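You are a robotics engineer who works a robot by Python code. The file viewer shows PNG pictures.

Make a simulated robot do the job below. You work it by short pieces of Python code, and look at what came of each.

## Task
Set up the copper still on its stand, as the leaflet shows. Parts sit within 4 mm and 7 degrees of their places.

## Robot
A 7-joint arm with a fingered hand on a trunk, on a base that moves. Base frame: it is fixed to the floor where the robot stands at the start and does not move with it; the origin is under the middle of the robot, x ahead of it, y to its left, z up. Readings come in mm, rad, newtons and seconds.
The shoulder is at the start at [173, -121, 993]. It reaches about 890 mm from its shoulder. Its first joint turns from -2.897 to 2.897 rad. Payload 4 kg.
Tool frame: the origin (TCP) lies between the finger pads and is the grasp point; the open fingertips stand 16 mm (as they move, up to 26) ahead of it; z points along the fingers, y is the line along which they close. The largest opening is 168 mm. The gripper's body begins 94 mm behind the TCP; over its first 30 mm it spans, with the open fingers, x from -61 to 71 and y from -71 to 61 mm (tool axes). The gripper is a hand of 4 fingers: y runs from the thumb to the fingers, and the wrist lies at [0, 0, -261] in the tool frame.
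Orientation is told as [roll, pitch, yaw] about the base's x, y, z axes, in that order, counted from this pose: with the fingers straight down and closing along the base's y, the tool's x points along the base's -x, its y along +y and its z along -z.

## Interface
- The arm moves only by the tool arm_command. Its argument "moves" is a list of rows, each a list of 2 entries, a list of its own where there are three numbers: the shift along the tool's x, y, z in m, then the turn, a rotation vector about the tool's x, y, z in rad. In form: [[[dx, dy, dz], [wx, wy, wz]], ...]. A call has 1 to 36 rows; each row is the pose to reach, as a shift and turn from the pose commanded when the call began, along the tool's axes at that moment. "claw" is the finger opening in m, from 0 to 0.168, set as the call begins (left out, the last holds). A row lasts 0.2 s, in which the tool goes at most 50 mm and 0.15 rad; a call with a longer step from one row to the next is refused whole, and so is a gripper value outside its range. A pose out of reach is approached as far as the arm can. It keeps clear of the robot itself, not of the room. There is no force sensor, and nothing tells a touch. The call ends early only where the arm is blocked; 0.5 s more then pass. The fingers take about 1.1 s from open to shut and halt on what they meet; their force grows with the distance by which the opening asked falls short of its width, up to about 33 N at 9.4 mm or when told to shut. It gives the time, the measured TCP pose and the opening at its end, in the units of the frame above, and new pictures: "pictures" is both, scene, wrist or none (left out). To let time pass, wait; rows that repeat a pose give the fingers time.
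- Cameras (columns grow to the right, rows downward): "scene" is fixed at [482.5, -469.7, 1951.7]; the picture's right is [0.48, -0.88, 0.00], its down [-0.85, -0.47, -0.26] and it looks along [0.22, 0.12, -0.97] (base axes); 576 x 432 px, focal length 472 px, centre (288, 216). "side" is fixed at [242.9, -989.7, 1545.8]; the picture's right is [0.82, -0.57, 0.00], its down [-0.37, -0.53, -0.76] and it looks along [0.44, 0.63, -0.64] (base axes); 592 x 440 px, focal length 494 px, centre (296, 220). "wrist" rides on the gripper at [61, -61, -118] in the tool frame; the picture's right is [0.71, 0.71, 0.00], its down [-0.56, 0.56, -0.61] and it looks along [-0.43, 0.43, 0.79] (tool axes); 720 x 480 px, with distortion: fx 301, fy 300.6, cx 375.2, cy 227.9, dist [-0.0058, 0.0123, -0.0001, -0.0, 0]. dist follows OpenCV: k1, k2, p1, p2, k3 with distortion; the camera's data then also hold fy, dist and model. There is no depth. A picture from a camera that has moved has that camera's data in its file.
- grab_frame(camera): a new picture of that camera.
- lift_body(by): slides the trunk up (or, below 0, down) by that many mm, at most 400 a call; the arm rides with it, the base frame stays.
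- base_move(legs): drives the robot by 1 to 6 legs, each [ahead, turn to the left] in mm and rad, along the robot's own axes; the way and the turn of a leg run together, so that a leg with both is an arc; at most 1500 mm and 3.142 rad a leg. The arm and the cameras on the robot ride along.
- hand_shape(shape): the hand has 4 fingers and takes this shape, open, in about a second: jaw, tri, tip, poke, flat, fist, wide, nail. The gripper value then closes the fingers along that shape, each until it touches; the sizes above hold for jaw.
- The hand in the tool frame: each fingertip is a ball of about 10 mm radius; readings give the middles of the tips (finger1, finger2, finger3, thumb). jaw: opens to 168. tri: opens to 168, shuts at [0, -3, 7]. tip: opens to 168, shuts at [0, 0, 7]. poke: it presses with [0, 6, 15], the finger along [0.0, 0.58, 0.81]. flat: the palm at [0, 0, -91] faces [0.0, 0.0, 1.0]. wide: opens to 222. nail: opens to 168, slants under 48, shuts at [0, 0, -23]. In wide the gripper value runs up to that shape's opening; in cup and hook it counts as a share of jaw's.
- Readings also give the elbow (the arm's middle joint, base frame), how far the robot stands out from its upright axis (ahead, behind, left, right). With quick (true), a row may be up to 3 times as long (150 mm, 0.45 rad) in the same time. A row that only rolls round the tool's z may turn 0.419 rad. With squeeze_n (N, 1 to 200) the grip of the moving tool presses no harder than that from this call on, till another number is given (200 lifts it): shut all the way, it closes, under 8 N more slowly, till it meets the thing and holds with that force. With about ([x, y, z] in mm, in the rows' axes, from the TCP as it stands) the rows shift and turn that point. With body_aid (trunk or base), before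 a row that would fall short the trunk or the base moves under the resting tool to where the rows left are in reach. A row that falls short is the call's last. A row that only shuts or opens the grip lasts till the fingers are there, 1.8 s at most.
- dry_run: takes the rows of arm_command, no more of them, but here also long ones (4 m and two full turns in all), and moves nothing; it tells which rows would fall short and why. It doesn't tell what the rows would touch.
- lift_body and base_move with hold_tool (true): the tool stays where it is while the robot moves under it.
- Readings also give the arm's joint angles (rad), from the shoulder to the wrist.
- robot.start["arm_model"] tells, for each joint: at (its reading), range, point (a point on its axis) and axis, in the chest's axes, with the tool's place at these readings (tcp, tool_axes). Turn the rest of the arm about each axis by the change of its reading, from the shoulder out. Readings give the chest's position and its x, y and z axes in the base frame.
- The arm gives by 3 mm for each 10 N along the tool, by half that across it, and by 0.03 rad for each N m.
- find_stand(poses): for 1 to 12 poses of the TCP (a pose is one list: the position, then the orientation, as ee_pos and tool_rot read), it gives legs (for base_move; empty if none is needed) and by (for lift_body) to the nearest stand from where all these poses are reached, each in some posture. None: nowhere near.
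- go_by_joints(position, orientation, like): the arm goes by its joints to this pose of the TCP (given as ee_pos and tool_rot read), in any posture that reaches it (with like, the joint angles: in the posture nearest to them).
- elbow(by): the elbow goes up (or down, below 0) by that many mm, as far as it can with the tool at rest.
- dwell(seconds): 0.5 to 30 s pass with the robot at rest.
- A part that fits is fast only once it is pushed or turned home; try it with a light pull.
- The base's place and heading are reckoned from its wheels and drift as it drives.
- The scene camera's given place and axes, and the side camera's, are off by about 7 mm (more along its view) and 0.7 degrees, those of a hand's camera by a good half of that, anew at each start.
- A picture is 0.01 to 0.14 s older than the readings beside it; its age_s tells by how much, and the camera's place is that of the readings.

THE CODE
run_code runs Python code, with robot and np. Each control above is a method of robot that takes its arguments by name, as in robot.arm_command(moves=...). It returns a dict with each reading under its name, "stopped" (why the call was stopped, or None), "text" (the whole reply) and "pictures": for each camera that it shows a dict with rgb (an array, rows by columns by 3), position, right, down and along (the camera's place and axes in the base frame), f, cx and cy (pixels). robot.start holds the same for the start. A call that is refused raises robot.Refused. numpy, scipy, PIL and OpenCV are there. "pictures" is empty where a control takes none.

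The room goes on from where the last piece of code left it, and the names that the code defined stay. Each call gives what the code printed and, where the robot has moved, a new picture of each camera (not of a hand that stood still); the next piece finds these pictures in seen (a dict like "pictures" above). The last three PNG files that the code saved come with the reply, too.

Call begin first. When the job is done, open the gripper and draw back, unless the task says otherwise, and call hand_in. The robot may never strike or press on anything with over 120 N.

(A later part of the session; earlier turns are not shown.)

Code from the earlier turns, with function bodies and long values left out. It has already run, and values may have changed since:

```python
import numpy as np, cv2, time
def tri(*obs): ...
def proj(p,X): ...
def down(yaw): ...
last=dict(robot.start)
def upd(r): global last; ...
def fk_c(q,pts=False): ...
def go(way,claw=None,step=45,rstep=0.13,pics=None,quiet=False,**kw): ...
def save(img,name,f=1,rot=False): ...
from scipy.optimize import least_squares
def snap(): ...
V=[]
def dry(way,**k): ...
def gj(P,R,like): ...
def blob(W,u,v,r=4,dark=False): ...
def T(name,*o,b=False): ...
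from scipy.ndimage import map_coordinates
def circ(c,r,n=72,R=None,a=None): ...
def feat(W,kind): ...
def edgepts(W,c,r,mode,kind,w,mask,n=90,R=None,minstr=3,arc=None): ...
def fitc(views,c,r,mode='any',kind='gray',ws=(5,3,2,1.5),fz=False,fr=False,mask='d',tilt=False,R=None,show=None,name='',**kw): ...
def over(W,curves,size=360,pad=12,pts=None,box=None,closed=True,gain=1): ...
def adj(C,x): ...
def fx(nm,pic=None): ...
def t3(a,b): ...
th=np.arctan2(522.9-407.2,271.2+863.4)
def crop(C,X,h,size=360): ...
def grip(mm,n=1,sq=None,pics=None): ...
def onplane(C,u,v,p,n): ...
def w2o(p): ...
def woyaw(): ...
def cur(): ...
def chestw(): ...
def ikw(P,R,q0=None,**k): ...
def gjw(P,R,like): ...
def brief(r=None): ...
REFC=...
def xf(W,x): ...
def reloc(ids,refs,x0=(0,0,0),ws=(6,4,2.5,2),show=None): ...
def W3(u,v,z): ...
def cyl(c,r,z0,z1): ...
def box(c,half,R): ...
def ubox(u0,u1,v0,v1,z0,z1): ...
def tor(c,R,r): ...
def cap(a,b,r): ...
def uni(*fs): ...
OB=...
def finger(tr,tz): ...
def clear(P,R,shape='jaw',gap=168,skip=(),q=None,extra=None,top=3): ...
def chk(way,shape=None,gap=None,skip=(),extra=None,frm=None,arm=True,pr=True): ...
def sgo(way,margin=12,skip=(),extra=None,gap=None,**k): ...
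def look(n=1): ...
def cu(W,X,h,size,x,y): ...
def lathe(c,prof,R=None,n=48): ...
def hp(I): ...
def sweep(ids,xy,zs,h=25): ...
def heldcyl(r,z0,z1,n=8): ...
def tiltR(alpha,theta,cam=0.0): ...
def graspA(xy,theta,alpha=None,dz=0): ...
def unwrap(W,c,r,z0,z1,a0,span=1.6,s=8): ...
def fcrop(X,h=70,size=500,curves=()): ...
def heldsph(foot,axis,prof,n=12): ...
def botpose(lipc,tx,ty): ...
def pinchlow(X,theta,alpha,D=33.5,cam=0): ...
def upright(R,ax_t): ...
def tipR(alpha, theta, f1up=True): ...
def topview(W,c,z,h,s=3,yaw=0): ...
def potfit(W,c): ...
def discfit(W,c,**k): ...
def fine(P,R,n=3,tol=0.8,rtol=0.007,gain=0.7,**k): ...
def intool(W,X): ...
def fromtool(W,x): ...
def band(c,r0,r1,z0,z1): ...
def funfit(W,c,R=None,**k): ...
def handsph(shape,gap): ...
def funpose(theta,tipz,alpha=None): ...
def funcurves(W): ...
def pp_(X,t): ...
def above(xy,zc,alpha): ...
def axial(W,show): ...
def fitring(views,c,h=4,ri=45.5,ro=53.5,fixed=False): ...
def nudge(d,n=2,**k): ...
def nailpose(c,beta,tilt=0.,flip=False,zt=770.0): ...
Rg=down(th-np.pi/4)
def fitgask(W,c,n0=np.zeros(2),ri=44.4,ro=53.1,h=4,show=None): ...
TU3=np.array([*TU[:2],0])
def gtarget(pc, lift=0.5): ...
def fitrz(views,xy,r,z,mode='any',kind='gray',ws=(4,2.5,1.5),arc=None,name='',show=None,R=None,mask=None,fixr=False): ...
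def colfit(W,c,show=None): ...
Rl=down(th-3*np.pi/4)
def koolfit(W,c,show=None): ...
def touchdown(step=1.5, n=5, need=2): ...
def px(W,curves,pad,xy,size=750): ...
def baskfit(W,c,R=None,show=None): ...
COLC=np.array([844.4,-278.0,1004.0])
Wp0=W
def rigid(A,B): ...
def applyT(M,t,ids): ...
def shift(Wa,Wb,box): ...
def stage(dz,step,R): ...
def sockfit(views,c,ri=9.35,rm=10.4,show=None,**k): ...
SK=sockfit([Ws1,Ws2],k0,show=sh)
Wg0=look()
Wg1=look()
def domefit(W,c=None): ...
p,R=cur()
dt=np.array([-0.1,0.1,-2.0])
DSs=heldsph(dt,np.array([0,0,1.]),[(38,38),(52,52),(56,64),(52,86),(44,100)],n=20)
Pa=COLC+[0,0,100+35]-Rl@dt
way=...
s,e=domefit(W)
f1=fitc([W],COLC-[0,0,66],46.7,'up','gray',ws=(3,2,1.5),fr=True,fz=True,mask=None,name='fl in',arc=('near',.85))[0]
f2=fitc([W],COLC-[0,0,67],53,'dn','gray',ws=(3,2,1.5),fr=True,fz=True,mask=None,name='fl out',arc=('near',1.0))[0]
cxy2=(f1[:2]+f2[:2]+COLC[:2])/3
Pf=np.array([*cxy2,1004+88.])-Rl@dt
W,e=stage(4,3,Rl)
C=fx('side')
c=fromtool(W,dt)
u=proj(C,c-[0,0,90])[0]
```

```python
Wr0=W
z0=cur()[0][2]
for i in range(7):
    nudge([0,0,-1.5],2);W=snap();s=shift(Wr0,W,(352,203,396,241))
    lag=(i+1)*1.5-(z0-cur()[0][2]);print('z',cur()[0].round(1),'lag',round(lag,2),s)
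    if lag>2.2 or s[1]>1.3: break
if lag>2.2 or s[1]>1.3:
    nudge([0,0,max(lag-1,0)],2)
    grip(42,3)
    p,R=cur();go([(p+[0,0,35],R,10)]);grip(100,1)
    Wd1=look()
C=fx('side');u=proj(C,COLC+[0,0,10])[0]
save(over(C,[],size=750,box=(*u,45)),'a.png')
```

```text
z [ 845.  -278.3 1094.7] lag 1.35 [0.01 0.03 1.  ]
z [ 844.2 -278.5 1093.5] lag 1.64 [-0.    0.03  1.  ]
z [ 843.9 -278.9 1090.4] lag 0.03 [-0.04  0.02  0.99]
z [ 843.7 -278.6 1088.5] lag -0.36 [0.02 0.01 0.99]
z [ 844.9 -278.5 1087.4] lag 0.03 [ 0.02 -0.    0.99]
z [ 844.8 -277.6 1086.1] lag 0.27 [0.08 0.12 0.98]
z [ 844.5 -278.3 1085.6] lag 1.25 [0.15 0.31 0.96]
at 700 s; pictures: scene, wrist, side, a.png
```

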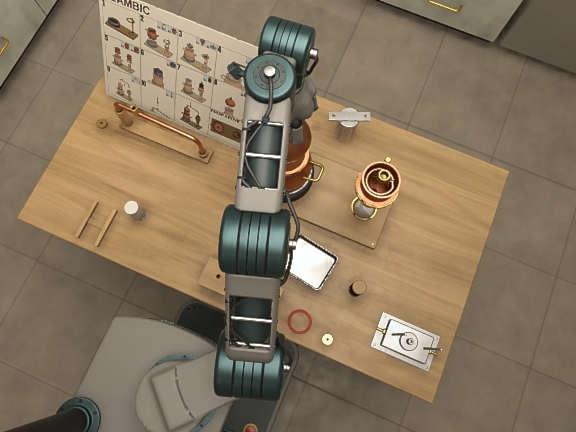

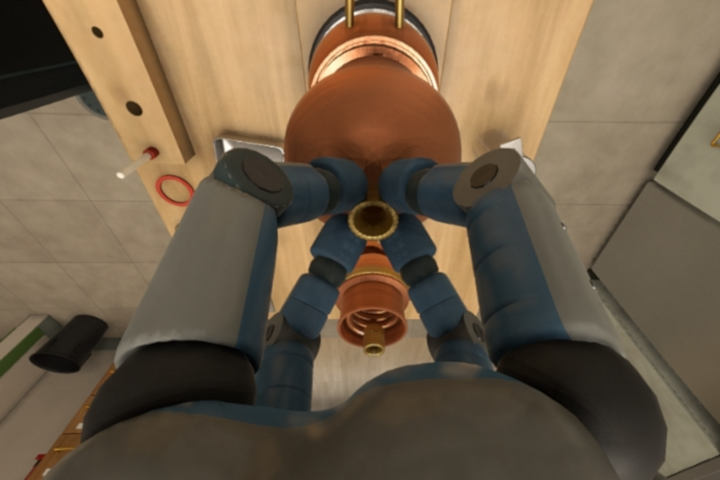

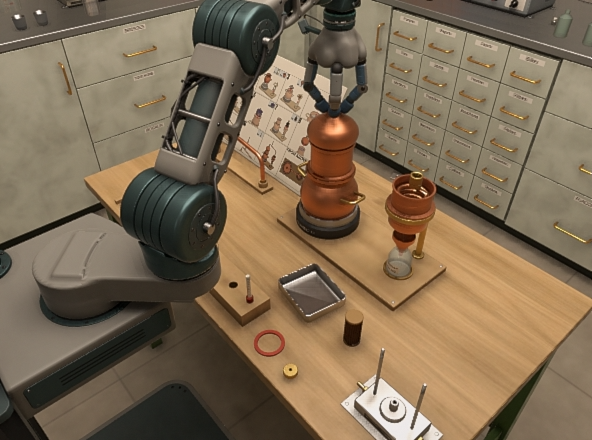

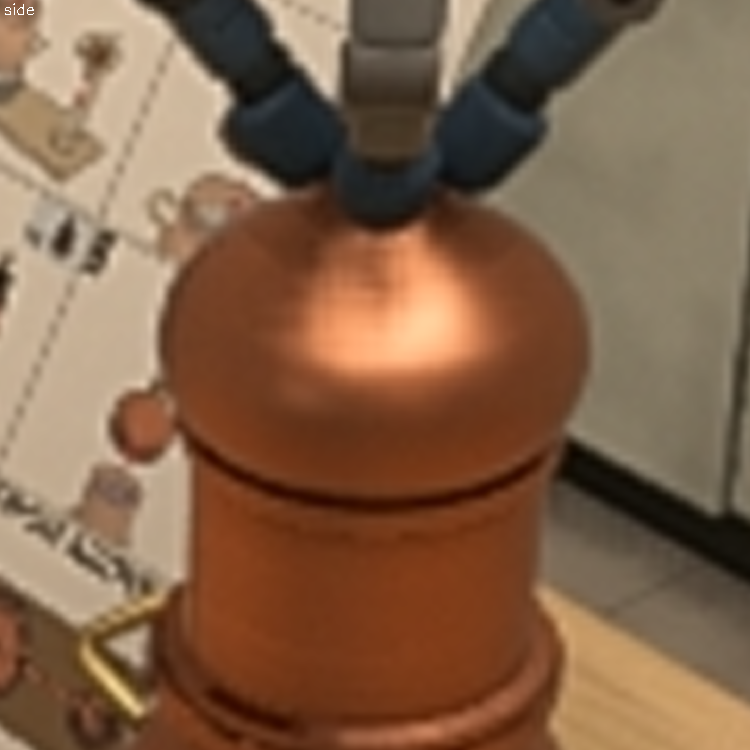

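```python
grip(42,3)
p,R=cur();go([(p+[0,0,38],R,10)]);grip(100,1)
Wd1=look()
OB['dome']=uni(cyl(COLC,56,1004,1040),cyl(COLC,38,1040,1054),cyl(COLC,20,1054,1065),cyl(COLC,12,1065,1088))
sgo([(cur()[0],Rg)])
Wd2=look()
k0=np.array([844.5,-278.5,1087.5]);sh=[]
for w in (Wd1,Wd2): sockfit([w],k0,fr=True,fz=True)
DK=sockfit([Wd1,Wd2],k0,show=sh)
for w in (Wd1,Wd2): fitc([w],DK-[0,0,63.3],56,'any','gray',ws=(4,2,1.5),fr=True,fz=True,mask=None,name='equ',arc=('near',1.2))
print(DK,SK,np.linalg.norm((DK-SK)[:2]),DK[2]-SK[2])
save(np.hstack(sh),'a.png')
```

```text
t 702.3 W [ 844.3 -277.8 1121.8] rpy [ 0.001  0.004 -2.255] gap 44.3 q [0.618, -0.853, 0.499, 0.981, 0.016, 1.658, 1.007] chestz 1108.2 stop None
clear [(43.8, 'dome', 'tip2'), (100.9, 'column', 'tip3'), (157.6, 'cooler', 'tip3'), (165.1, 'coil', 'tip3')] ikerr 0.0
t 706.6 W [ 844.1 -277.9 1122.1] rpy [ 0.001 -0.002 -0.681] gap 99.2 q [0.675, -0.923, 0.543, 0.904, -0.01, 1.693, -0.531] chestz 1105.7 stop None
sock in c [ 843.87 -278.89 1087.5 ] r 9.35  n [90] med px 0.12
sock mid c [ 843.87 -278.99 1087.5 ] r 10.58  n [90] med px 0.08
sock in c [ 844.29 -278.54 1087.5 ] r 9.35  n [90] med px 0.10
sock mid c [ 844.25 -278.55 1087.5 ] r 10.58  n [90] med px 0.08
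sock in c [ 843.86 -278.55 1088.15] r 9.38  n [90, 90] med px 0.08
sock mid c [ 843.83 -278.58 1088.22] r 10.53  n [90, 90] med px 0.08
equ c [ 843.93 -279.04 1024.88] r 56.00  n [33] med px 0.23
equ c [ 844.17 -278.6  1024.88] r 56.00  n [27] med px 0.19
[ 843.847 -278.564 1088.183] [ 867.124 -500.147 1025.206] 222.80219097391358 62.9770260411799
at 707 s; pictures: scene, wrist, side, a.png
```

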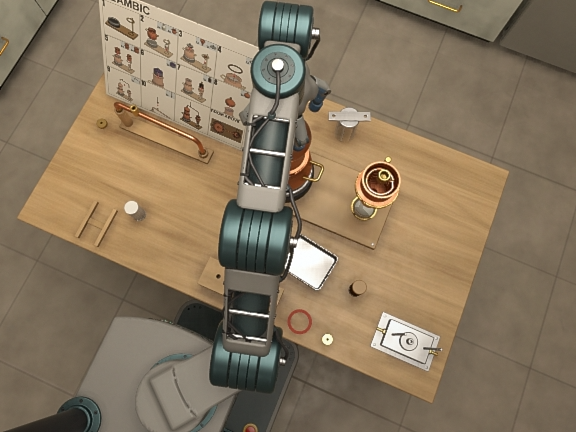

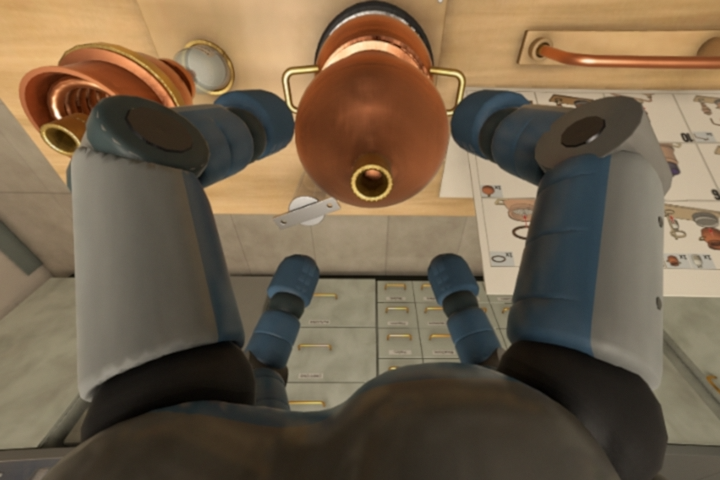

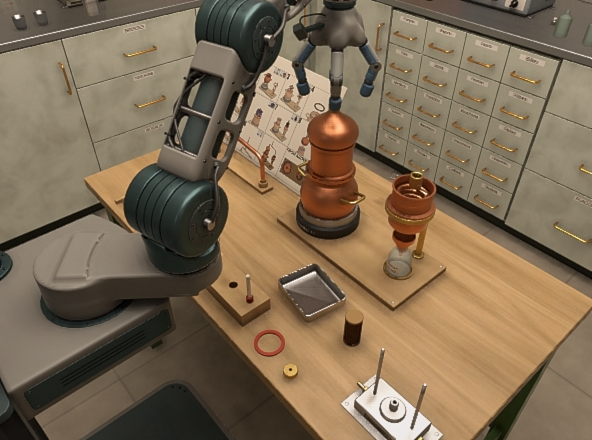

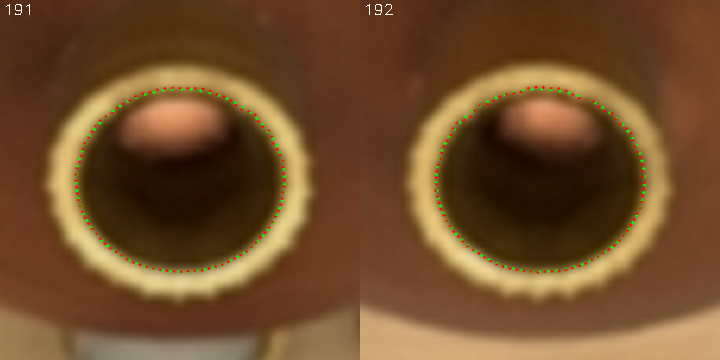

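```python
REFC['dome']=(DK.copy(),10.5,'ridge','gray');REFC['coil']=(SK.copy(),10.5,'ridge','gray')
grip(110,1)
PV=[]
sgo([(np.array([830,-260,1135]),Rg),(np.array([790,-90,1100]),Rg),(np.array([780,-55,930]),Rg,30)])
PV.append(look())
sgo([(np.array([770,60,960]),Rg),(np.array([765,140,950]),Rg)])
PV.append(look())
sgo([(np.array([680,130,930]),Rg),(np.array([670,130,860]),Rg,25)])
PV.append(look())
sgo([(np.array([680,50,880]),Rg),(np.array([690,-60,860]),Rg,25)])
PV.append(look())
print([w['id'] for w in PV])
save(np.vstack([np.hstack([w['rgb'] for w in PV[:2]]),np.hstack([w['rgb'] for w in PV[2:]])]),'a.png')
```

```text
clear [(27.6, 'dome', 'tip3'), (54.5, 'pipe', 'tip2'), (79.2, 'pot', 'tip3'), (80.3, 'leaflet', 'tip2')] ikerr 0.0
t 710.2 W [779.1 -56.6 929.4] rpy [-0.004  0.007 -0.684] gap 109.5 q [0.833, -1.592, 1.276, 0.283, 0.349, 1.588, -0.375] chestz 1109.1 stop None
clear [(40.5, 'pipe', 'tip3'), (79.9, 'leaflet', 'tip3'), (85.5, 'pot', 'tip3'), (113.9, 'dome', 'prox3')] ikerr 0.0
t 712.4 W [763.1 140.3 949.5] rpy [-0.004 -0.001 -0.685] gap 109.3 q [-0.185, -0.691, 1.173, 0.405, 0.288, 1.566, -0.197] chestz 1108.2 stop None
clear [(20.2, 'pipe', 'tip3'), (73.7, 'jar2', 'tip4'), (83.0, 'table', 'tip1'), (91.0, 'leaflet', 'tip2')] ikerr 0.1
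t 714.1 W [670.4 130.2 859. ] rpy [-0.002 -0.002 -0.684] gap 109.3 q [0.253, -1.363, 1.52, 0.058, 0.443, 1.566, -0.119] chestz 1108.3 stop None
clear [(30.0, 'pipe', 'dist2'), (47.2, 'jar2', 'tip1'), (83.0, 'table', 'tip1'), (83.8, 'pot', 'prox3')] ikerr 0.2
t 716.5 W [691.  -59.6 860.1] rpy [ 0.008 -0.002 -0.682] gap 109.3 q [1.208, -2.091, 1.525, 0.042, 0.529, 1.567, -0.433] chestz 1108.2 stop None
[193, 194, 195, 196]
at 717 s; pictures: scene, wrist, side, a.png
```

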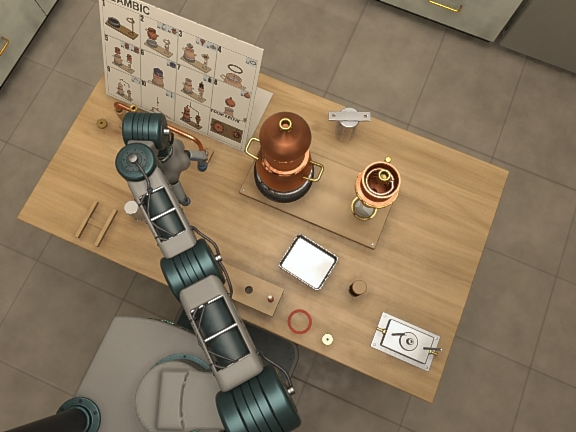

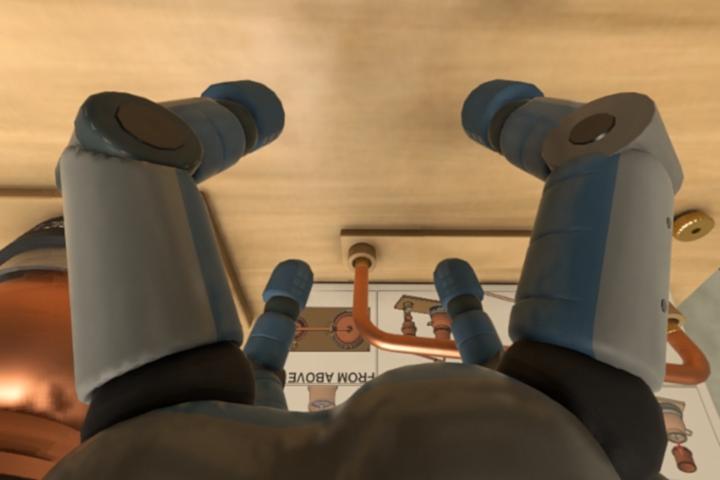

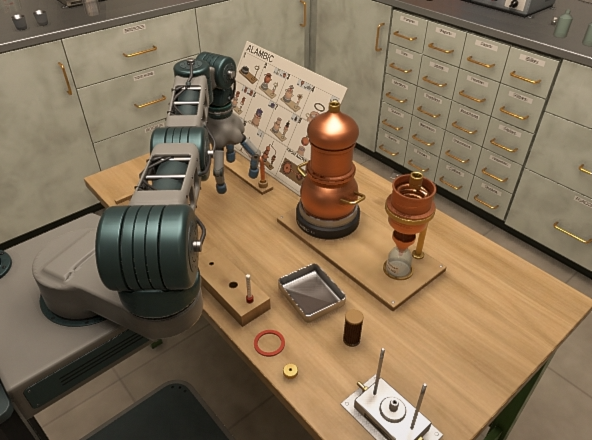

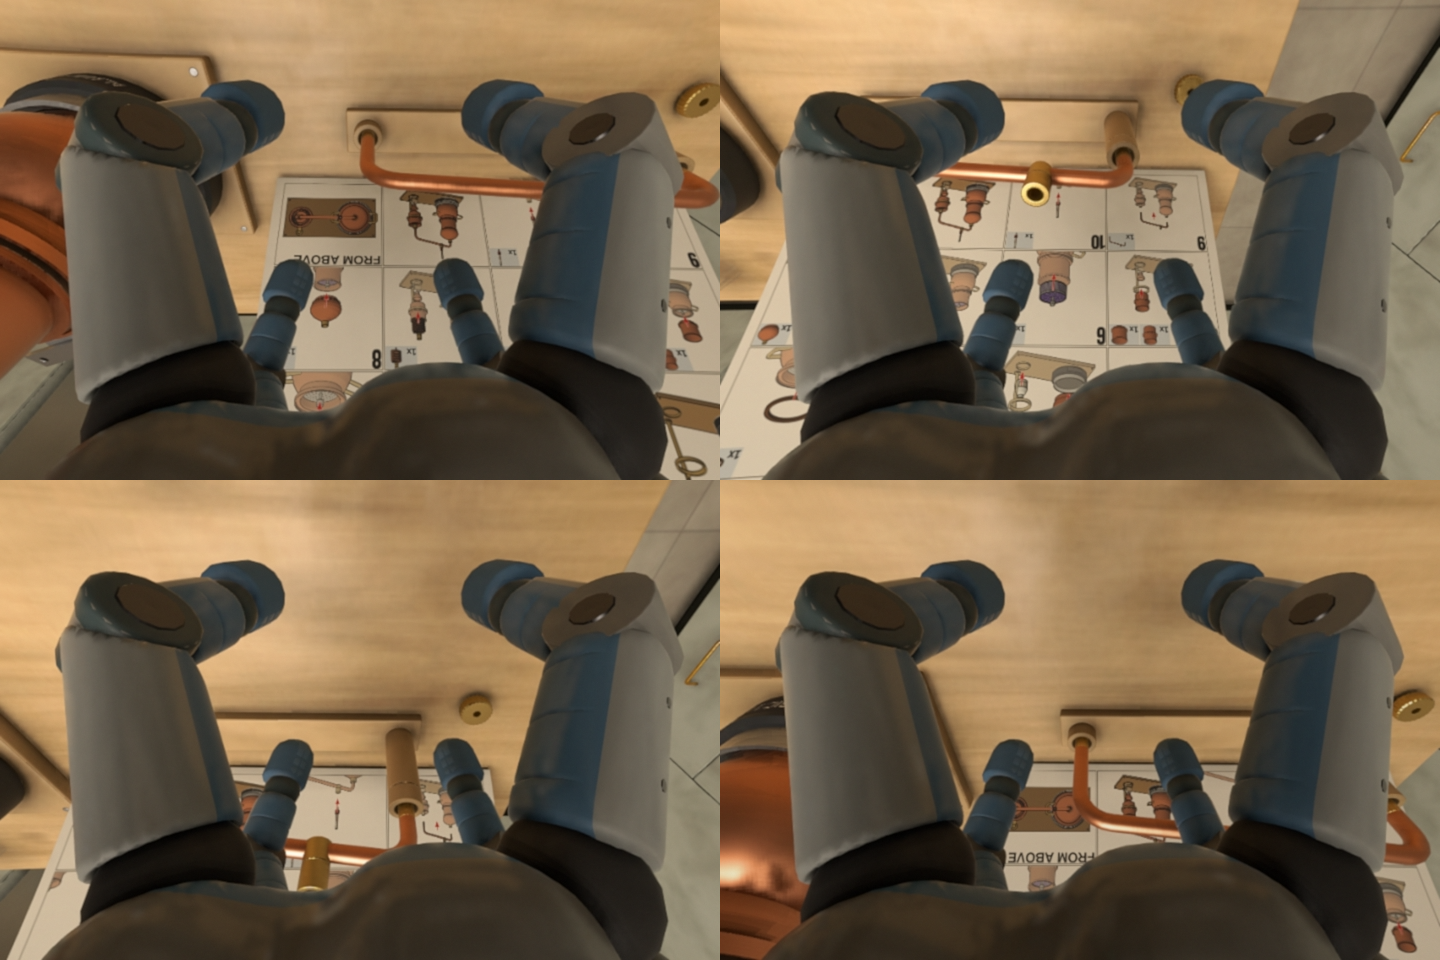

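```python
p,R=cur()
sgo([(np.array([690,-40,960]),Rg)])
r=upd(robot.elbow(by=150));brief(r);print(last['elbow'])
def cr(W,x,y,h,size=480): return over(W,[],size=size,box=(x,y,h))
save(np.vstack([np.hstack([cr(V[193],378,150,45),cr(V[194],395,150,45),cr(V[194],318,185,45)]),np.hstack([cr(V[196],368,290,55),cr(V[195],400,310,60),cr(V[195],318,380,45)])]),'a.png')
```

```text
clear [(33.9, 'pipe', 'tip2'), (54.4, 'jar2', 'tip1'), (86.7, 'pot', 'prox3'), (91.3, 'table', 'tip4')] ikerr 0.0
t 718.2 W [689.3 -40.3 960. ] rpy [-0.002  0.001 -0.682] gap 109.3 q [1.033, -1.958, 1.141, 0.428, 0.517, 1.574, -0.379] chestz 1108.2 stop None
t 718.6 W [689.4 -40.2 960.1] rpy [-0.001  0.001 -0.682] gap 109.3 q [1.033, -1.958, 1.141, 0.426, 0.517, 1.574, -0.379] chestz 1108.2 stop None
[491.3, -258.5, 1186.1]
at 719 s; pictures: scene, wrist, side, a.png
```

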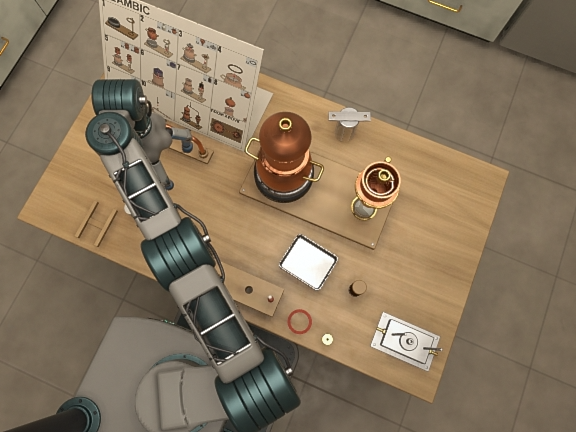

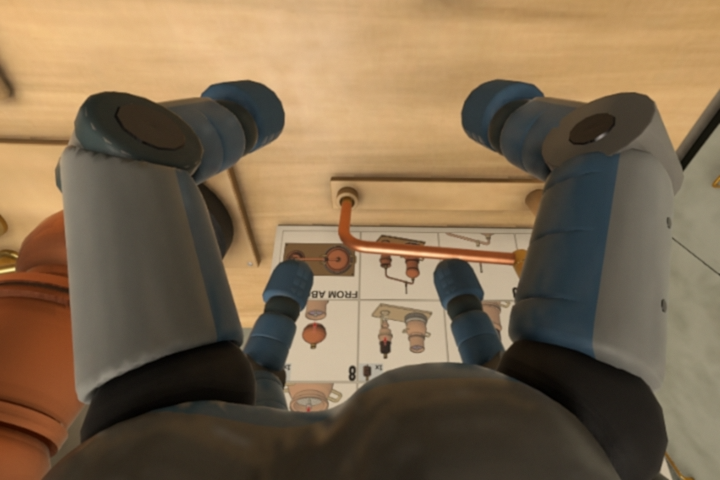

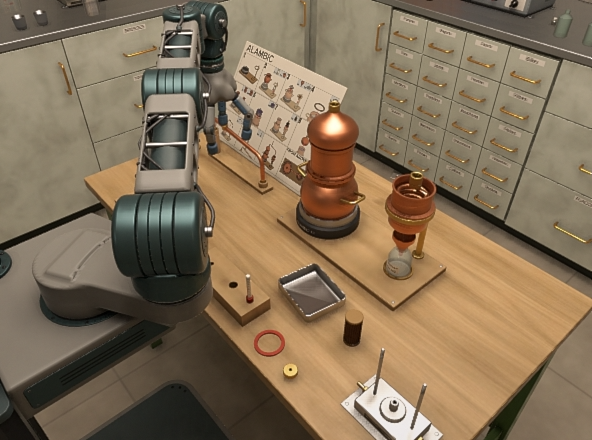

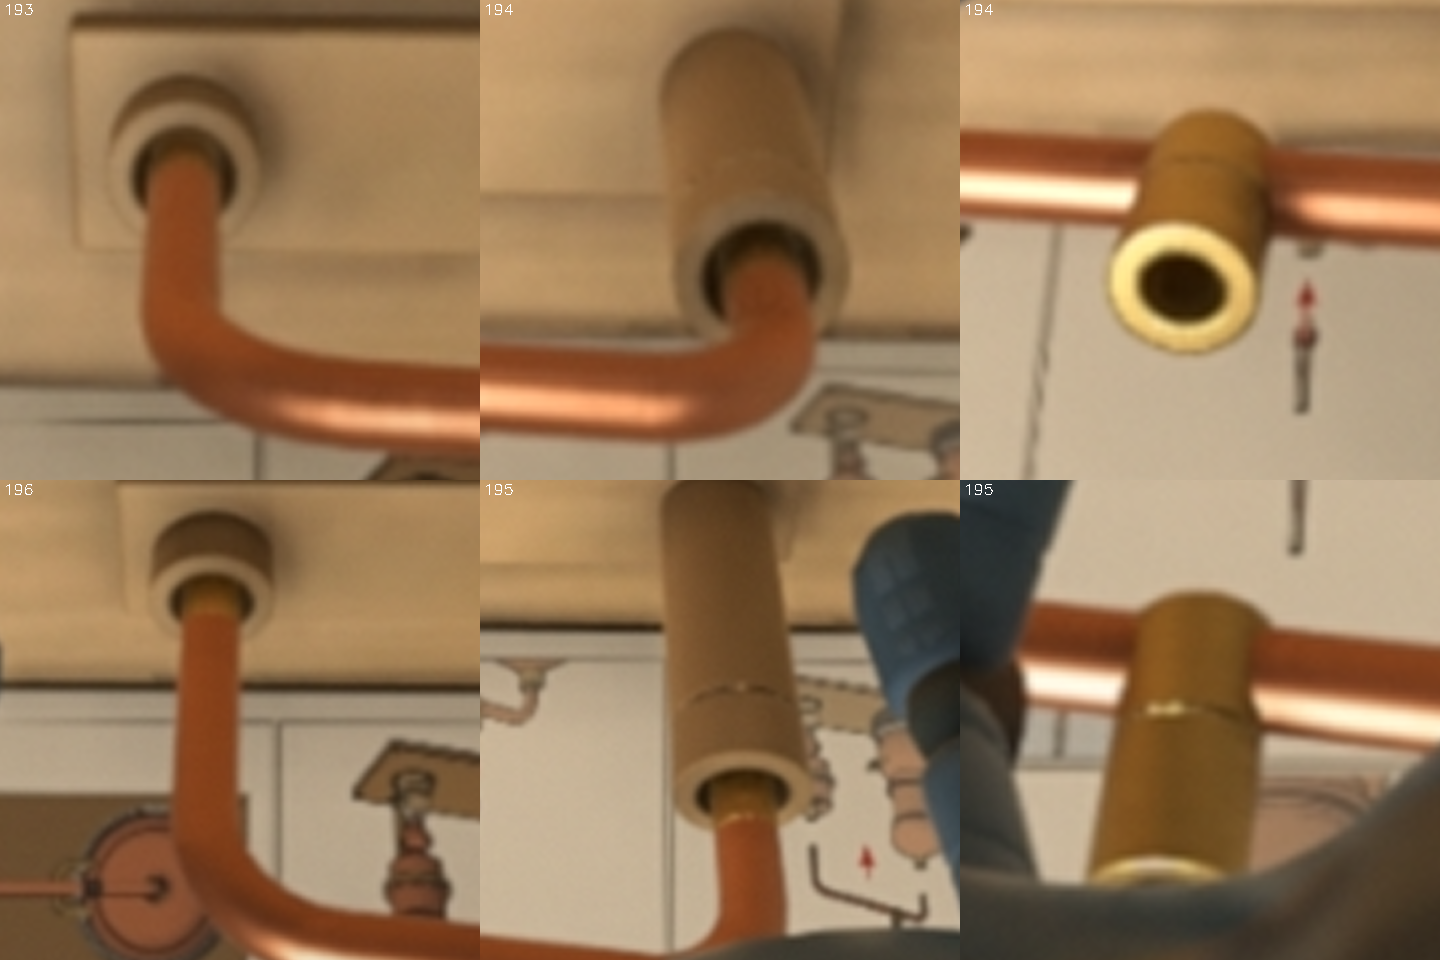

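```python
V197=snap()
sB,e=tri((V[193],367.7,137.3),(V[196],361.4,262));print(sB,e)
sA,e=tri((V[194],402.5,156),(V[195],405.8,328.8));print(sA,e)
def pipeline(x,n1=6,n2=8,n3=30,zlo=(845,795)):
    ax,ay,bx,by,zA,zB,rb,rt,lean=x
    A=np.array([ax,ay,0]);B=np.array([bx,by,0]);L=np.linalg.norm(B-A);e=(B-A)/L;nrm=np.cross(e,[0,0,1])
    P2=[];sl=np.arctan2(zB-zA,L);d=np.array([np.cos(sl),np.sin(sl)])
    tA=rb*np.tan((np.pi/2-sl)/2);tB=rb*np.tan((np.pi/2+sl)/2)
    P2+=[(0,z) for z in np.linspace(zlo[0],zA-tA,n1)]
    cA=np.array([rb,zA-tA]);P2+=[cA+rb*np.array([np.cos(a),np.sin(a)]) for a in np.linspace(np.pi,np.pi/2+sl,n2)[1:-1]]
    P2+=[np.array([0,zA])+d*s for s in np.linspace(tA,L/d[0]-tB,n3)]
    cB=np.array([L-rb,zB-tB]);P2+=[cB+rb*np.array([np.cos(a),np.sin(a)]) for a in np.linspace(np.pi/2+sl,0,n2)[1:-1]]
    P2+=[(L,z) for z in np.linspace(zB-tB,zlo[1],n1*2)]
    P2=np.array(P2,float);zref=830+(P2[:,0]/L)*(-60)
    return A+P2[:,:1]*e+P2[:,1:]*np.array([0,0,1.])+nrm*(lean/100*(P2[:,1]-zref))[:,None]
def sil(W,C,rt):
    T=np.gradient(C,axis=0);T/=np.linalg.norm(T,axis=1)[:,None];v=C-W['position'];n=np.cross(T,v);n/=np.linalg.norm(n,axis=1)[:,None]
    a,b=proj(W,C+n*rt),proj(W,C-n*rt);nn=a-b
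    t2=np.gradient(proj(W,C),axis=0);n2=np.stack([t2[:,1],-t2[:,0]],1);n2/=np.linalg.norm(n2,axis=1)[:,None];n2*=np.sign((n2*nn).sum(1))[:,None]
    return np.vstack([a,b]),np.vstack([n2,-n2])
def coppery(W):
    I=W['rgb'].astype(float);return (I[...,0]-I[...,1])/(I[...,0]+20)*255
def findedge(F,u,nn,w,sgn=-1,minstr=4,ok=None):
    s=np.arange(-w-1,w+1.01,.25);Q=u[:,None]+s[None,:,None]*nn[:,None]
    good=(Q[...,0].min(1)>1)&(Q[...,0].max(1)<F.shape[1]-2)&(Q[...,1].min(1)>1)&(Q[...,1].max(1)<F.shape[0]-2)
    f=map_coordinates(F,[Q[...,1],Q[...,0]],order=3);g=(sgn*np.gradient(f,.25,axis=1))[:,4:-4];s=s[4:-4];i=g.argmax(1)
    good&=(i>0)&(i<len(s)-1)&(g.max(1)>minstr)
    if ok is not None: good&=map_coordinates(ok.astype(float),[Q[...,1],Q[...,0]],order=0).min(1)>0
    return good,u+s[i][:,None]*nn
def notfinger(W):
    I=W['rgb'].astype(float);m=((I[...,0]-I[...,2])>0.22*I[...,0]).astype(np.uint8)|(I.min(2)>150);return cv2.erode(m.astype(np.uint8),np.ones((3,3)))
xp=np.array([sA[0],sA[1],sB[0],sB[1],878,850,18,5.7,0])
views=[V[i] for i in (193,194,195,196,197)]
save(np.vstack([np.hstack([over(w,[pipeline(xp)],size=600,pad=10) for w in views[:3]]),np.hstack([over(w,[pipeline(xp)],size=600,pad=10) for w in views[3:]+[Wp0]])]),'a.png')
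```

```text
[795.739 -59.002 786.155] [0.2, 0.2]
[775.154 164.611 849.753] [0.3, 0.3]
at 719 s; pictures: a.png
```

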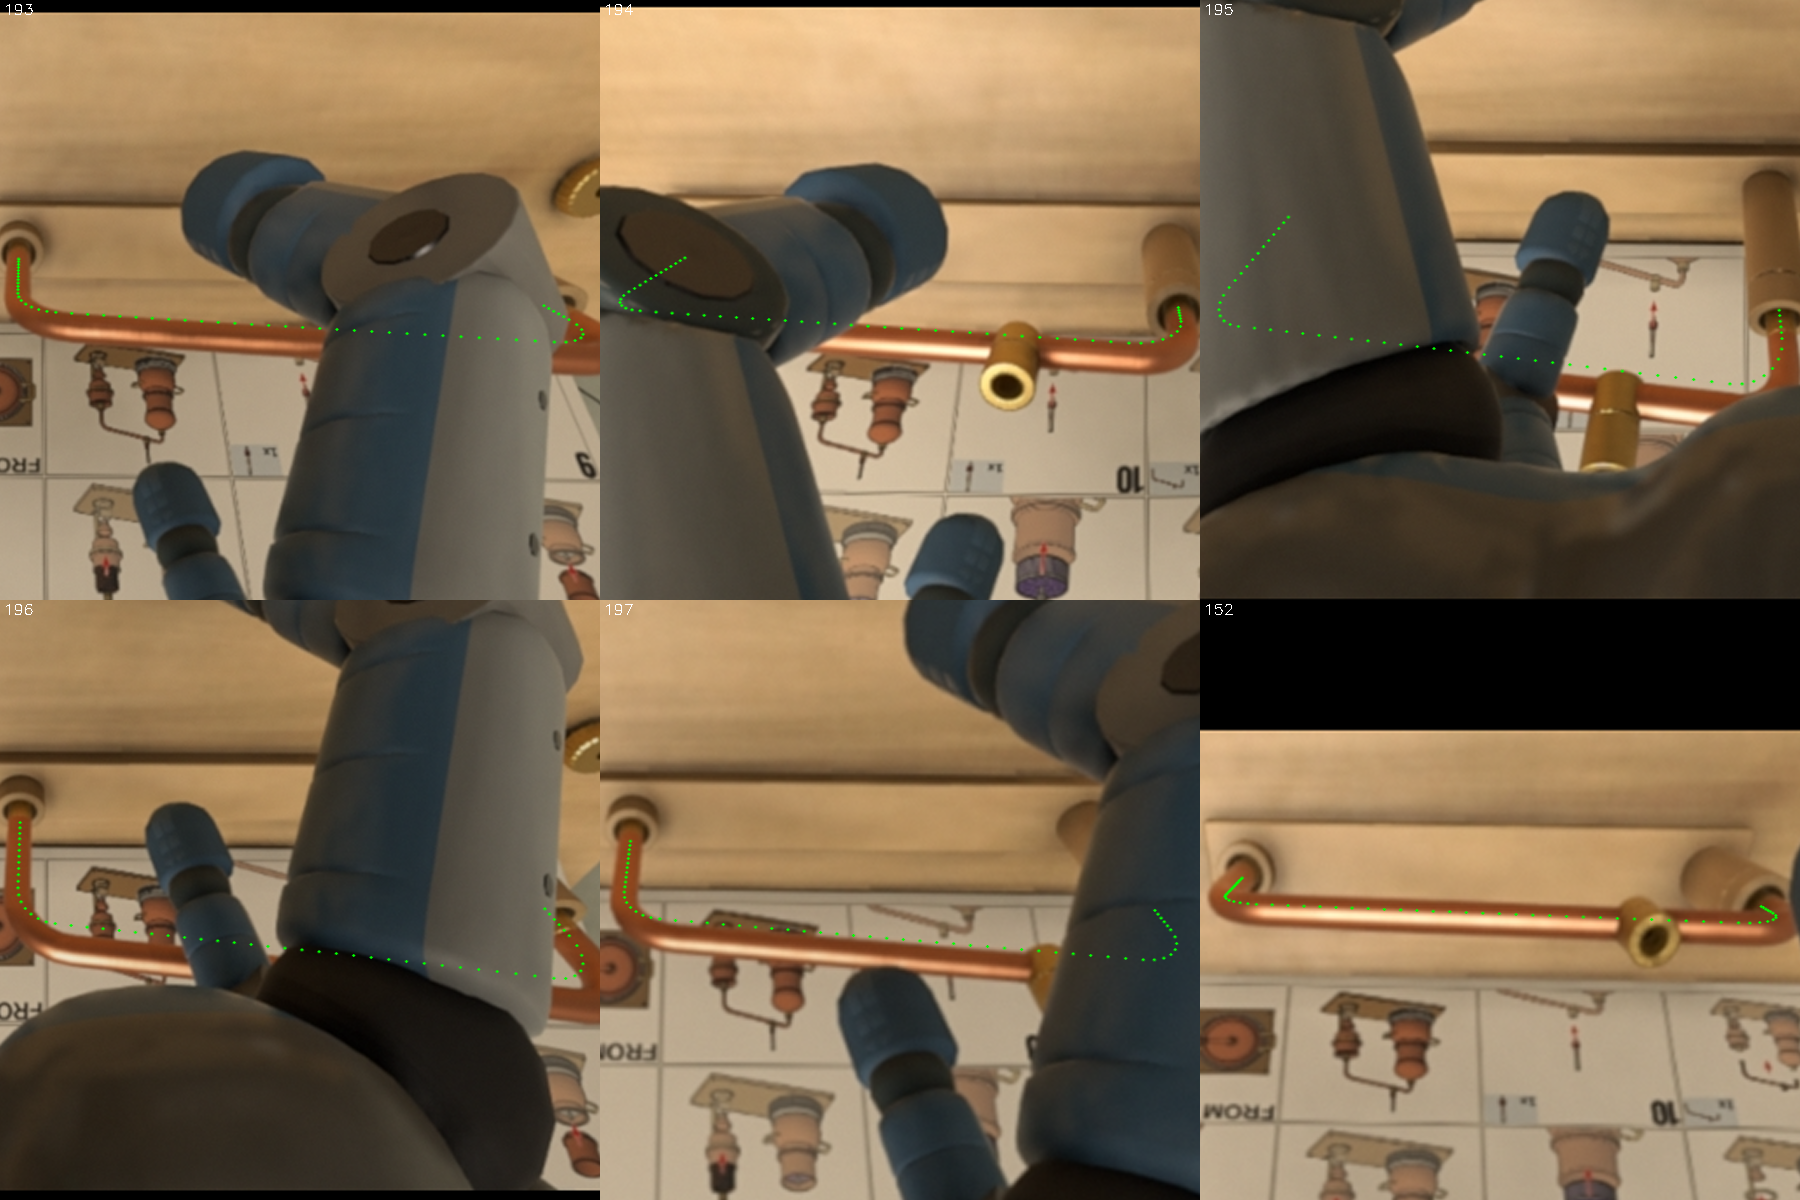

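```python
def fitpipe(views,x,f=pipeline,ws=(6,4,2.5,1.5),prior=None,rt=None):
    x=np.array(x,float);x0=x.copy();F=[coppery(w) for w in views];OKm=[notfinger(w) for w in views]
    for w_ in ws:
        E=[]
        for W,Fi,ok in zip(views,F,OKm):
            u,nn=sil(W,f(x),rt or x[7]);g,e=findedge(Fi,u,nn,w_,ok=ok,minstr=6);E.append((g,e,nn))
        def res(x):
            return np.concatenate([((sil(W,f(x),rt or x[7])[0]-e)*nn).sum(1)[g] for W,(g,e,nn) in zip(views,E)]+[(x-x0)*(1e-3 if prior is None else prior)])
        s=least_squares(res,x,loss='cauchy',f_scale=max(.3,w_/5));x=s.x
    print(x.round(2),[int(e[0].sum()) for e in E],'med',np.median(np.abs(s.fun)).round(2));return x,E
xp[4:6]+=13
f1=lambda x:pipeline(x,zlo=(858,797))
xp,E=fitpipe(views,xp,f1)
print('L',np.linalg.norm(xp[:2]-xp[2:4]),'sleeves',np.linalg.norm((sA-sB)[:2]))
ims=[over(w,[pipeline(xp)],size=600,pad=10,pts=e[1][e[0]]) for w,e in zip(views,E)]+[over(Wp0,[pipeline(xp)],size=600,pad=10)]
save(np.vstack([np.hstack(ims[:3]),np.hstack(ims[3:])]),'a.png')
```

```text
[777.32 165.29 798.15 -58.9  887.2  860.92  25.99   5.55   1.7 ] [78, 39, 32, 65, 76] med 0.25
L 225.15217863663835 sleeves 224.55913534155064
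at 719 s; pictures: a.png
```

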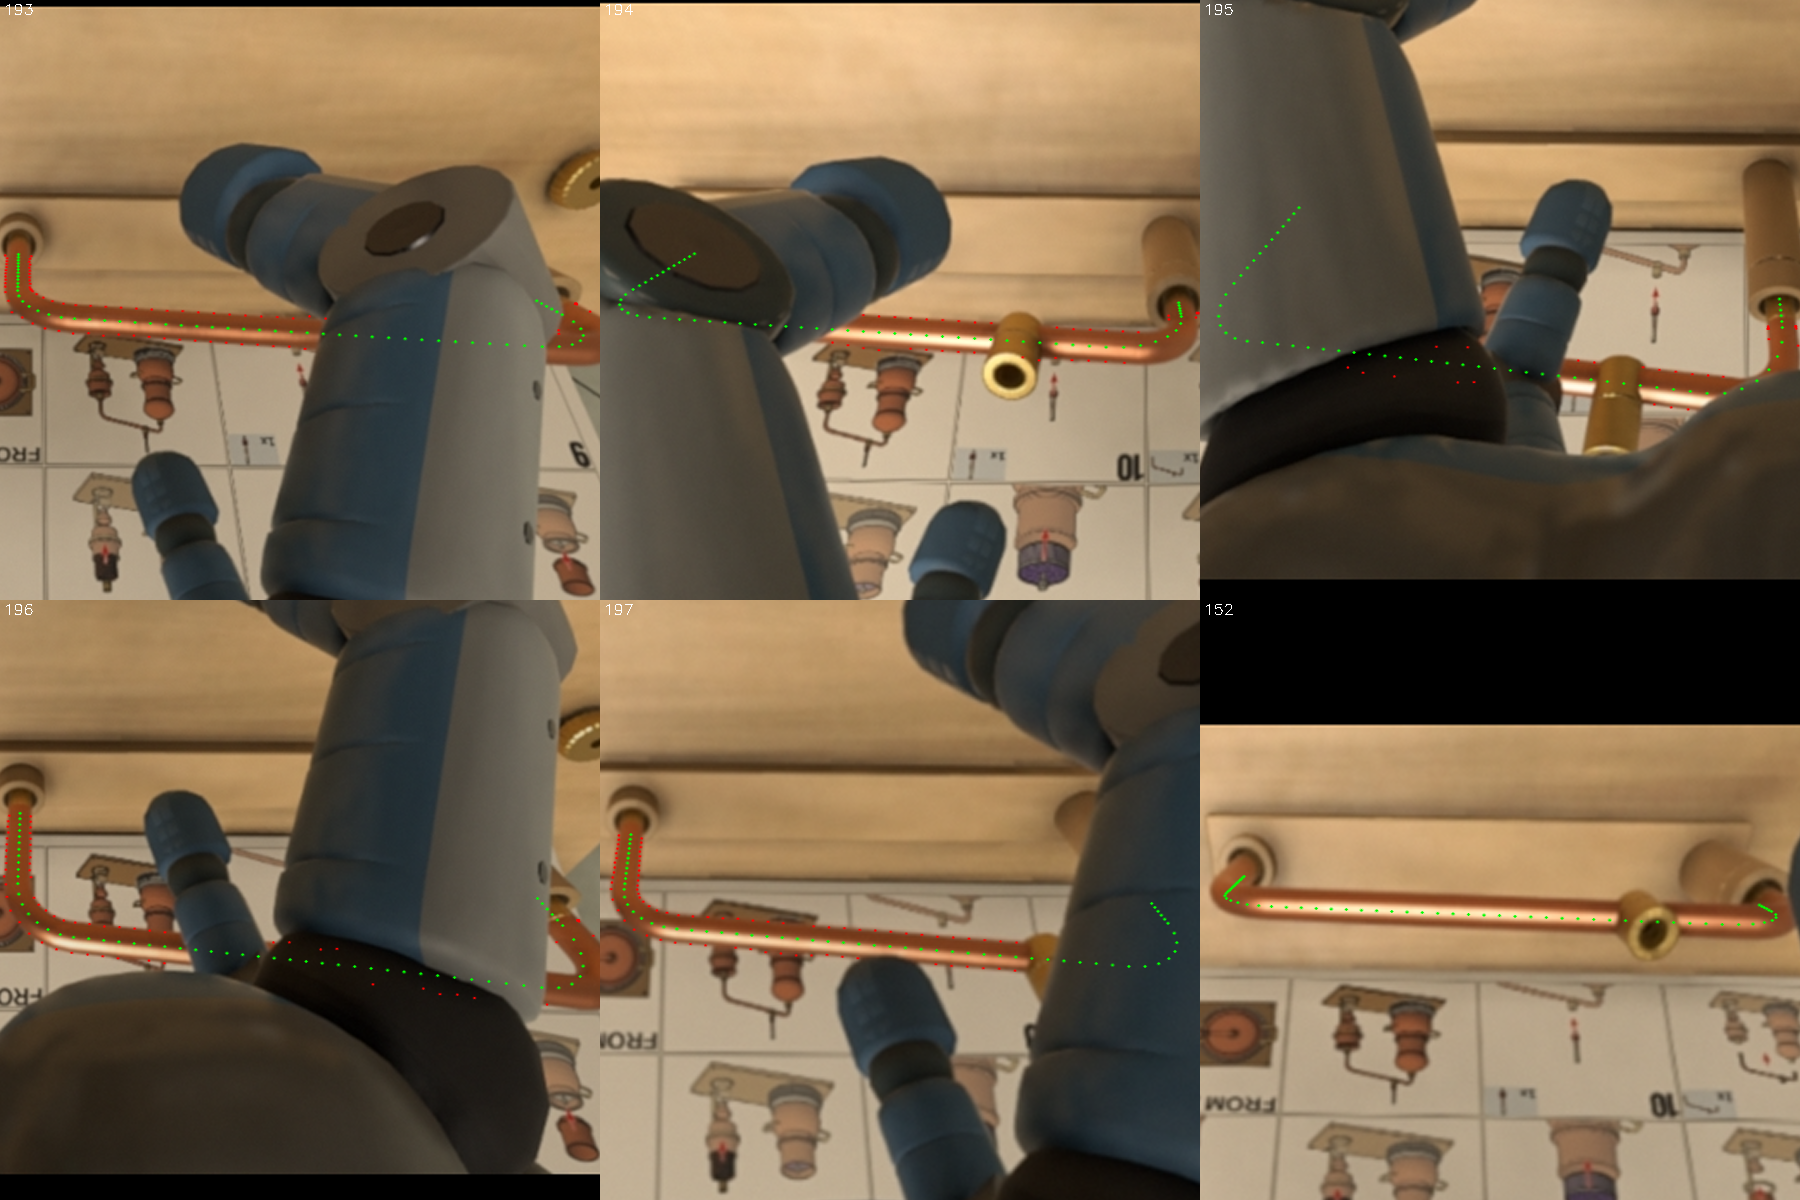

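```python
A0=np.array([xp[0],xp[1],0]);B0=np.array([xp[2],xp[3],0]);e0=(B0-A0)/np.linalg.norm(B0-A0)
psi0=np.arctan2(e0[1],e0[0]);psi1=np.arctan2(*(SK-DK)[[1,0]]);print('pipe dir',psi0,'socket dir',psi1,'Rg dir',th-np.pi/2)
Rp0=down(psi0+np.pi/4);Rp1=down(psi1+np.pi/4)
Pm=(A0+B0)/2+[0,0,(xp[4]+xp[5])/2+7]
Pq=(DK+SK)/2;Pq[2]=Pm[2]+(DK[2]-sA[2])
print(Pm,Pq)
c,Rc=chestw()
for du in (0,40,80):
    ch=(c+TU3*du,Rc)
    print(du)
    for nm,P,R,q0 in (('grasp',Pm,Rp0,[-.5,-.2,.7,1.3,0,1.1,0]),('place',Pq,Rp1,[.3,-.1,.3,1.3,0,1.5,-.8]),('place+35',Pq+[0,0,35],Rp1,[.3,-.1,.3,1.3,0,1.5,-.8]),('thermo',DK+[5,-55,150],Rg,[.2,-.1,.3,1.,0,1.9,-.8])):
        print('  ',nm,*ikw(P,R,np.array(q0),ch=ch))
```

```text
pipe dir -1.478165665754001 socket dir -1.4661330384559739 Rg dir -1.4691733419200834
[787.734  53.198 881.06 ] [ 855.486 -389.356 1119.49 ]
0
   grasp [-0.446 -0.16   0.802  1.334 -0.     1.006 -0.171] 1.3619482845456891e-05
   place [ 0.284 -0.142  0.339  1.229  0.014  1.573 -0.945] 0.020320651044392325
   place+35 [ 0.271 -0.121  0.371  1.06   0.001  1.711 -0.939] 2.09465827672755e-05
   thermo [ 0.087 -0.     0.424  0.697  0.     1.987 -0.873] 15.029410473330598
40
   grasp [-0.47  -0.178  0.682  1.549 -0.     0.911 -0.128] 7.873606877680414e-06
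   place [ 0.278 -0.115  0.17   1.458 -0.002  1.514 -0.95 ] 8.802615994567124e-05
   place+35 [ 0.278 -0.115  0.189  1.31   0.001  1.642 -0.953] 7.482596722073669e-05
   thermo [ 0.094 -0.001  0.292  0.86   0.     1.987 -0.88 ] 0.9727394211651695
80
   grasp [-0.498 -0.199  0.578  1.731 -0.     0.832 -0.08 ] 1.2372771944787897e-06
   place [ 0.287 -0.109  0.016  1.644 -0.001  1.482 -0.966] 3.576846349472006e-05
   place+35 [ 0.287 -0.109  0.029  1.507  0.003  1.606 -0.97 ] 0.00028693188697573145
   thermo [ 0.177 -0.115  0.104  1.111  0.     1.927 -0.848] 4.511863406424026e-06
at 719 s; pictures: none, as the robot has not moved
```

```python
def pipeOB(x):
    C=pipeline(x,zlo=(831,768),n3=40)
    def f(X): return np.min(np.linalg.norm(X[:,None]-C[None],axis=2),1)-5.6
    return f
Tt,e=tri((V[194],315,193.8),(V[152],*px(V[152],[pipeline(xp)],10,(1655-1200,935-600),600)));print(Tt,e)
OB['pipe']=uni(pipeOB(xp),cyl(Tt,10,872,Tt[2]),cyl(sA,12.5,760,850),cyl(sB,12.5,760,786))
sgo([(np.array([660,10,1000]),Rg)])
Pr=np.array([690,40,1000.]);qn,err=ikw(Pr,Rp0,np.array([-.55,-.25,.4,1.6,0,1.1,0]));print(qn,err)
q=np.array(last['joint angles']);c,Rc=chestw()
for s in np.linspace(0,1,9):
    qq=q+(qn-q)*s;p_,R_=fk_c(qq);print((Rc@p_+c).round(),clear(Rc@p_+c,Rc@R_,'jaw',110,q=qq,top=1))
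```

```text
[781.201 105.435 904.429] [0.0, 0.0]
clear [(92.7, 'pipe', 'tip2'), (126.5, 'jar2', 'tip1'), (136.1, 'pot', 'tip3'), (150.4, 'dome', 'prox3')] ikerr 0.0
t 719.5 W [ 658.4   11.4 1000.8] rpy [-0.002  0.001 -0.683] gap 109.3 q [0.759, -1.812, 0.977, 0.593, 0.534, 1.574, -0.267] chestz 1108.0 stop None
[-0.502 -0.216  0.321  1.672  0.001  1.148 -0.059] 1.0439444331784312e-05
[ 658.   11. 1000.] [(112.3, 'pipe', 'tip2')]
[ 690.   15. 1005.] [(98.8, 'pipe', 'tip2')]
[ 714.   19. 1008.] [(93.2, 'pipe', 'tip2')]
[ 730.   23. 1010.] [(91.8, 'pipe', 'tip2')]
[ 739.   28. 1011.] [(91.1, 'pipe', 'tip2')]
[ 739.   32. 1010.] [(89.8, 'pipe', 'tip2')]
[ 731.   35. 1008.] [(87.6, 'pipe', 'tip2')]
[ 714.   38. 1005.] [(85.9, 'pipe', 'tip2')]
[ 690.   40. 1000.] [(88.8, 'pipe', 'tip2')]
at 720 s; pictures: scene, wrist, side
```

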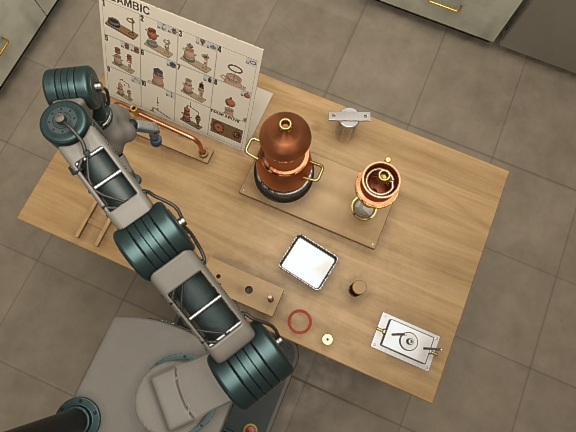

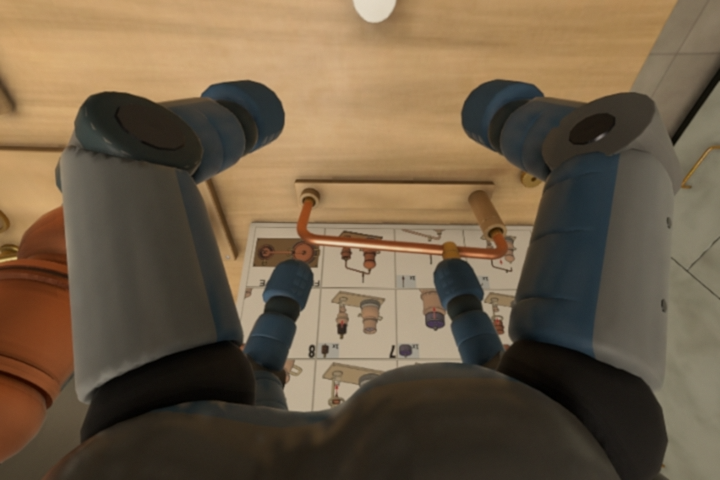

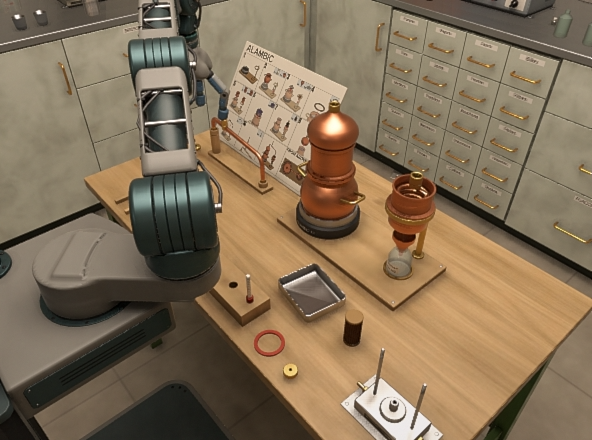

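```python
gjw(Pr,Rp0,qn.tolist());brief()
grip(120,1)
Rpl=down(psi0-np.pi/4)
sgo([(np.array([775,130,990]),Rpl),(np.array([778,140,960]),Rpl)])
V1=look()
sgo([(np.array([792,-10,965]),Rpl),(np.array([796,-40,935]),Rpl)])
V2=look()
sgo([(np.array([785,50,975]),Rpl),(Pm+[0,0,75],Rp0)])
V3=look()
views2=views+[V1,V2,V3]
xp2,E=fitpipe(views2,xp,f1,ws=(4,2.5,1.5))
xp3,E3=fitpipe([V1,V2,V3],xp,f1,ws=(4,2.5,1.5))
ims=[over(w,[pipeline(xp2)],size=600,pad=10,pts=e[1][e[0]]) for w,e in zip(views2[-3:],E[-3:])]
save(np.hstack(ims),'a.png')
```

```text
t 722.6 W [689.9  41.  999.7] rpy [ 0.001 -0.001 -0.689] gap 109.3 q [-0.496, -0.225, 0.319, 1.669, 0.0, 1.152, -0.059] chestz 1105.7 stop None
t 722.6 W [689.9  41.  999.7] rpy [ 0.001 -0.001 -0.689] gap 109.3 q [-0.496, -0.225, 0.319, 1.669, 0.0, 1.152, -0.059] chestz 1105.7 stop None
clear [(53.7, 'pipe', 'tip3'), (74.5, 'leaflet', 'tip1'), (161.6, 'jar2', 'tip4'), (183.0, 'table', 'tip1')] ikerr 0.0
t 726.4 W [777.8 139.2 961.2] rpy [-0.001  0.002 -2.268] gap 119.0 q [-0.705, 0.047, 0.946, 0.78, -0.005, 1.415, 1.461] chestz 1105.8 stop None
clear [(55.2, 'pipe', 'tip4'), (61.6, 'leaflet', 'tip1'), (89.7, 'pot', 'tip2'), (121.1, 'dome', 'prox2')] ikerr 0.0
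t 728.2 W [794.3 -42.5 934.2] rpy [-0.002  0.003 -2.266] gap 119.0 q [-0.557, 0.182, 0.529, 1.592, -0.005, 1.019, 1.176] chestz 1105.8 stop None
clear [(42.7, 'pipe', 'tip1'), (63.5, 'leaflet', 'tip2'), (95.2, 'pot', 'tip2'), (125.4, 'dome', 'prox2')] ikerr 0.0
t 732.1 W [789.4  56.1 956.5] rpy [-0.005  0.    -0.689] gap 119.0 q [-0.447, -0.161, 0.705, 1.218, 0.005, 1.223, -0.178] chestz 1105.7 stop None
[776.9  165.15 796.43 -59.04 886.66 861.52  25.64   5.54   0.43] [75, 40, 33, 63, 76, 108, 49, 46] med 0.25
[779.81 150.89 797.68 -46.1  883.82 863.31   0.     5.5    3.12] [107, 51, 44] med 0.18
at 732 s; pictures: scene, wrist, side, a.png
```

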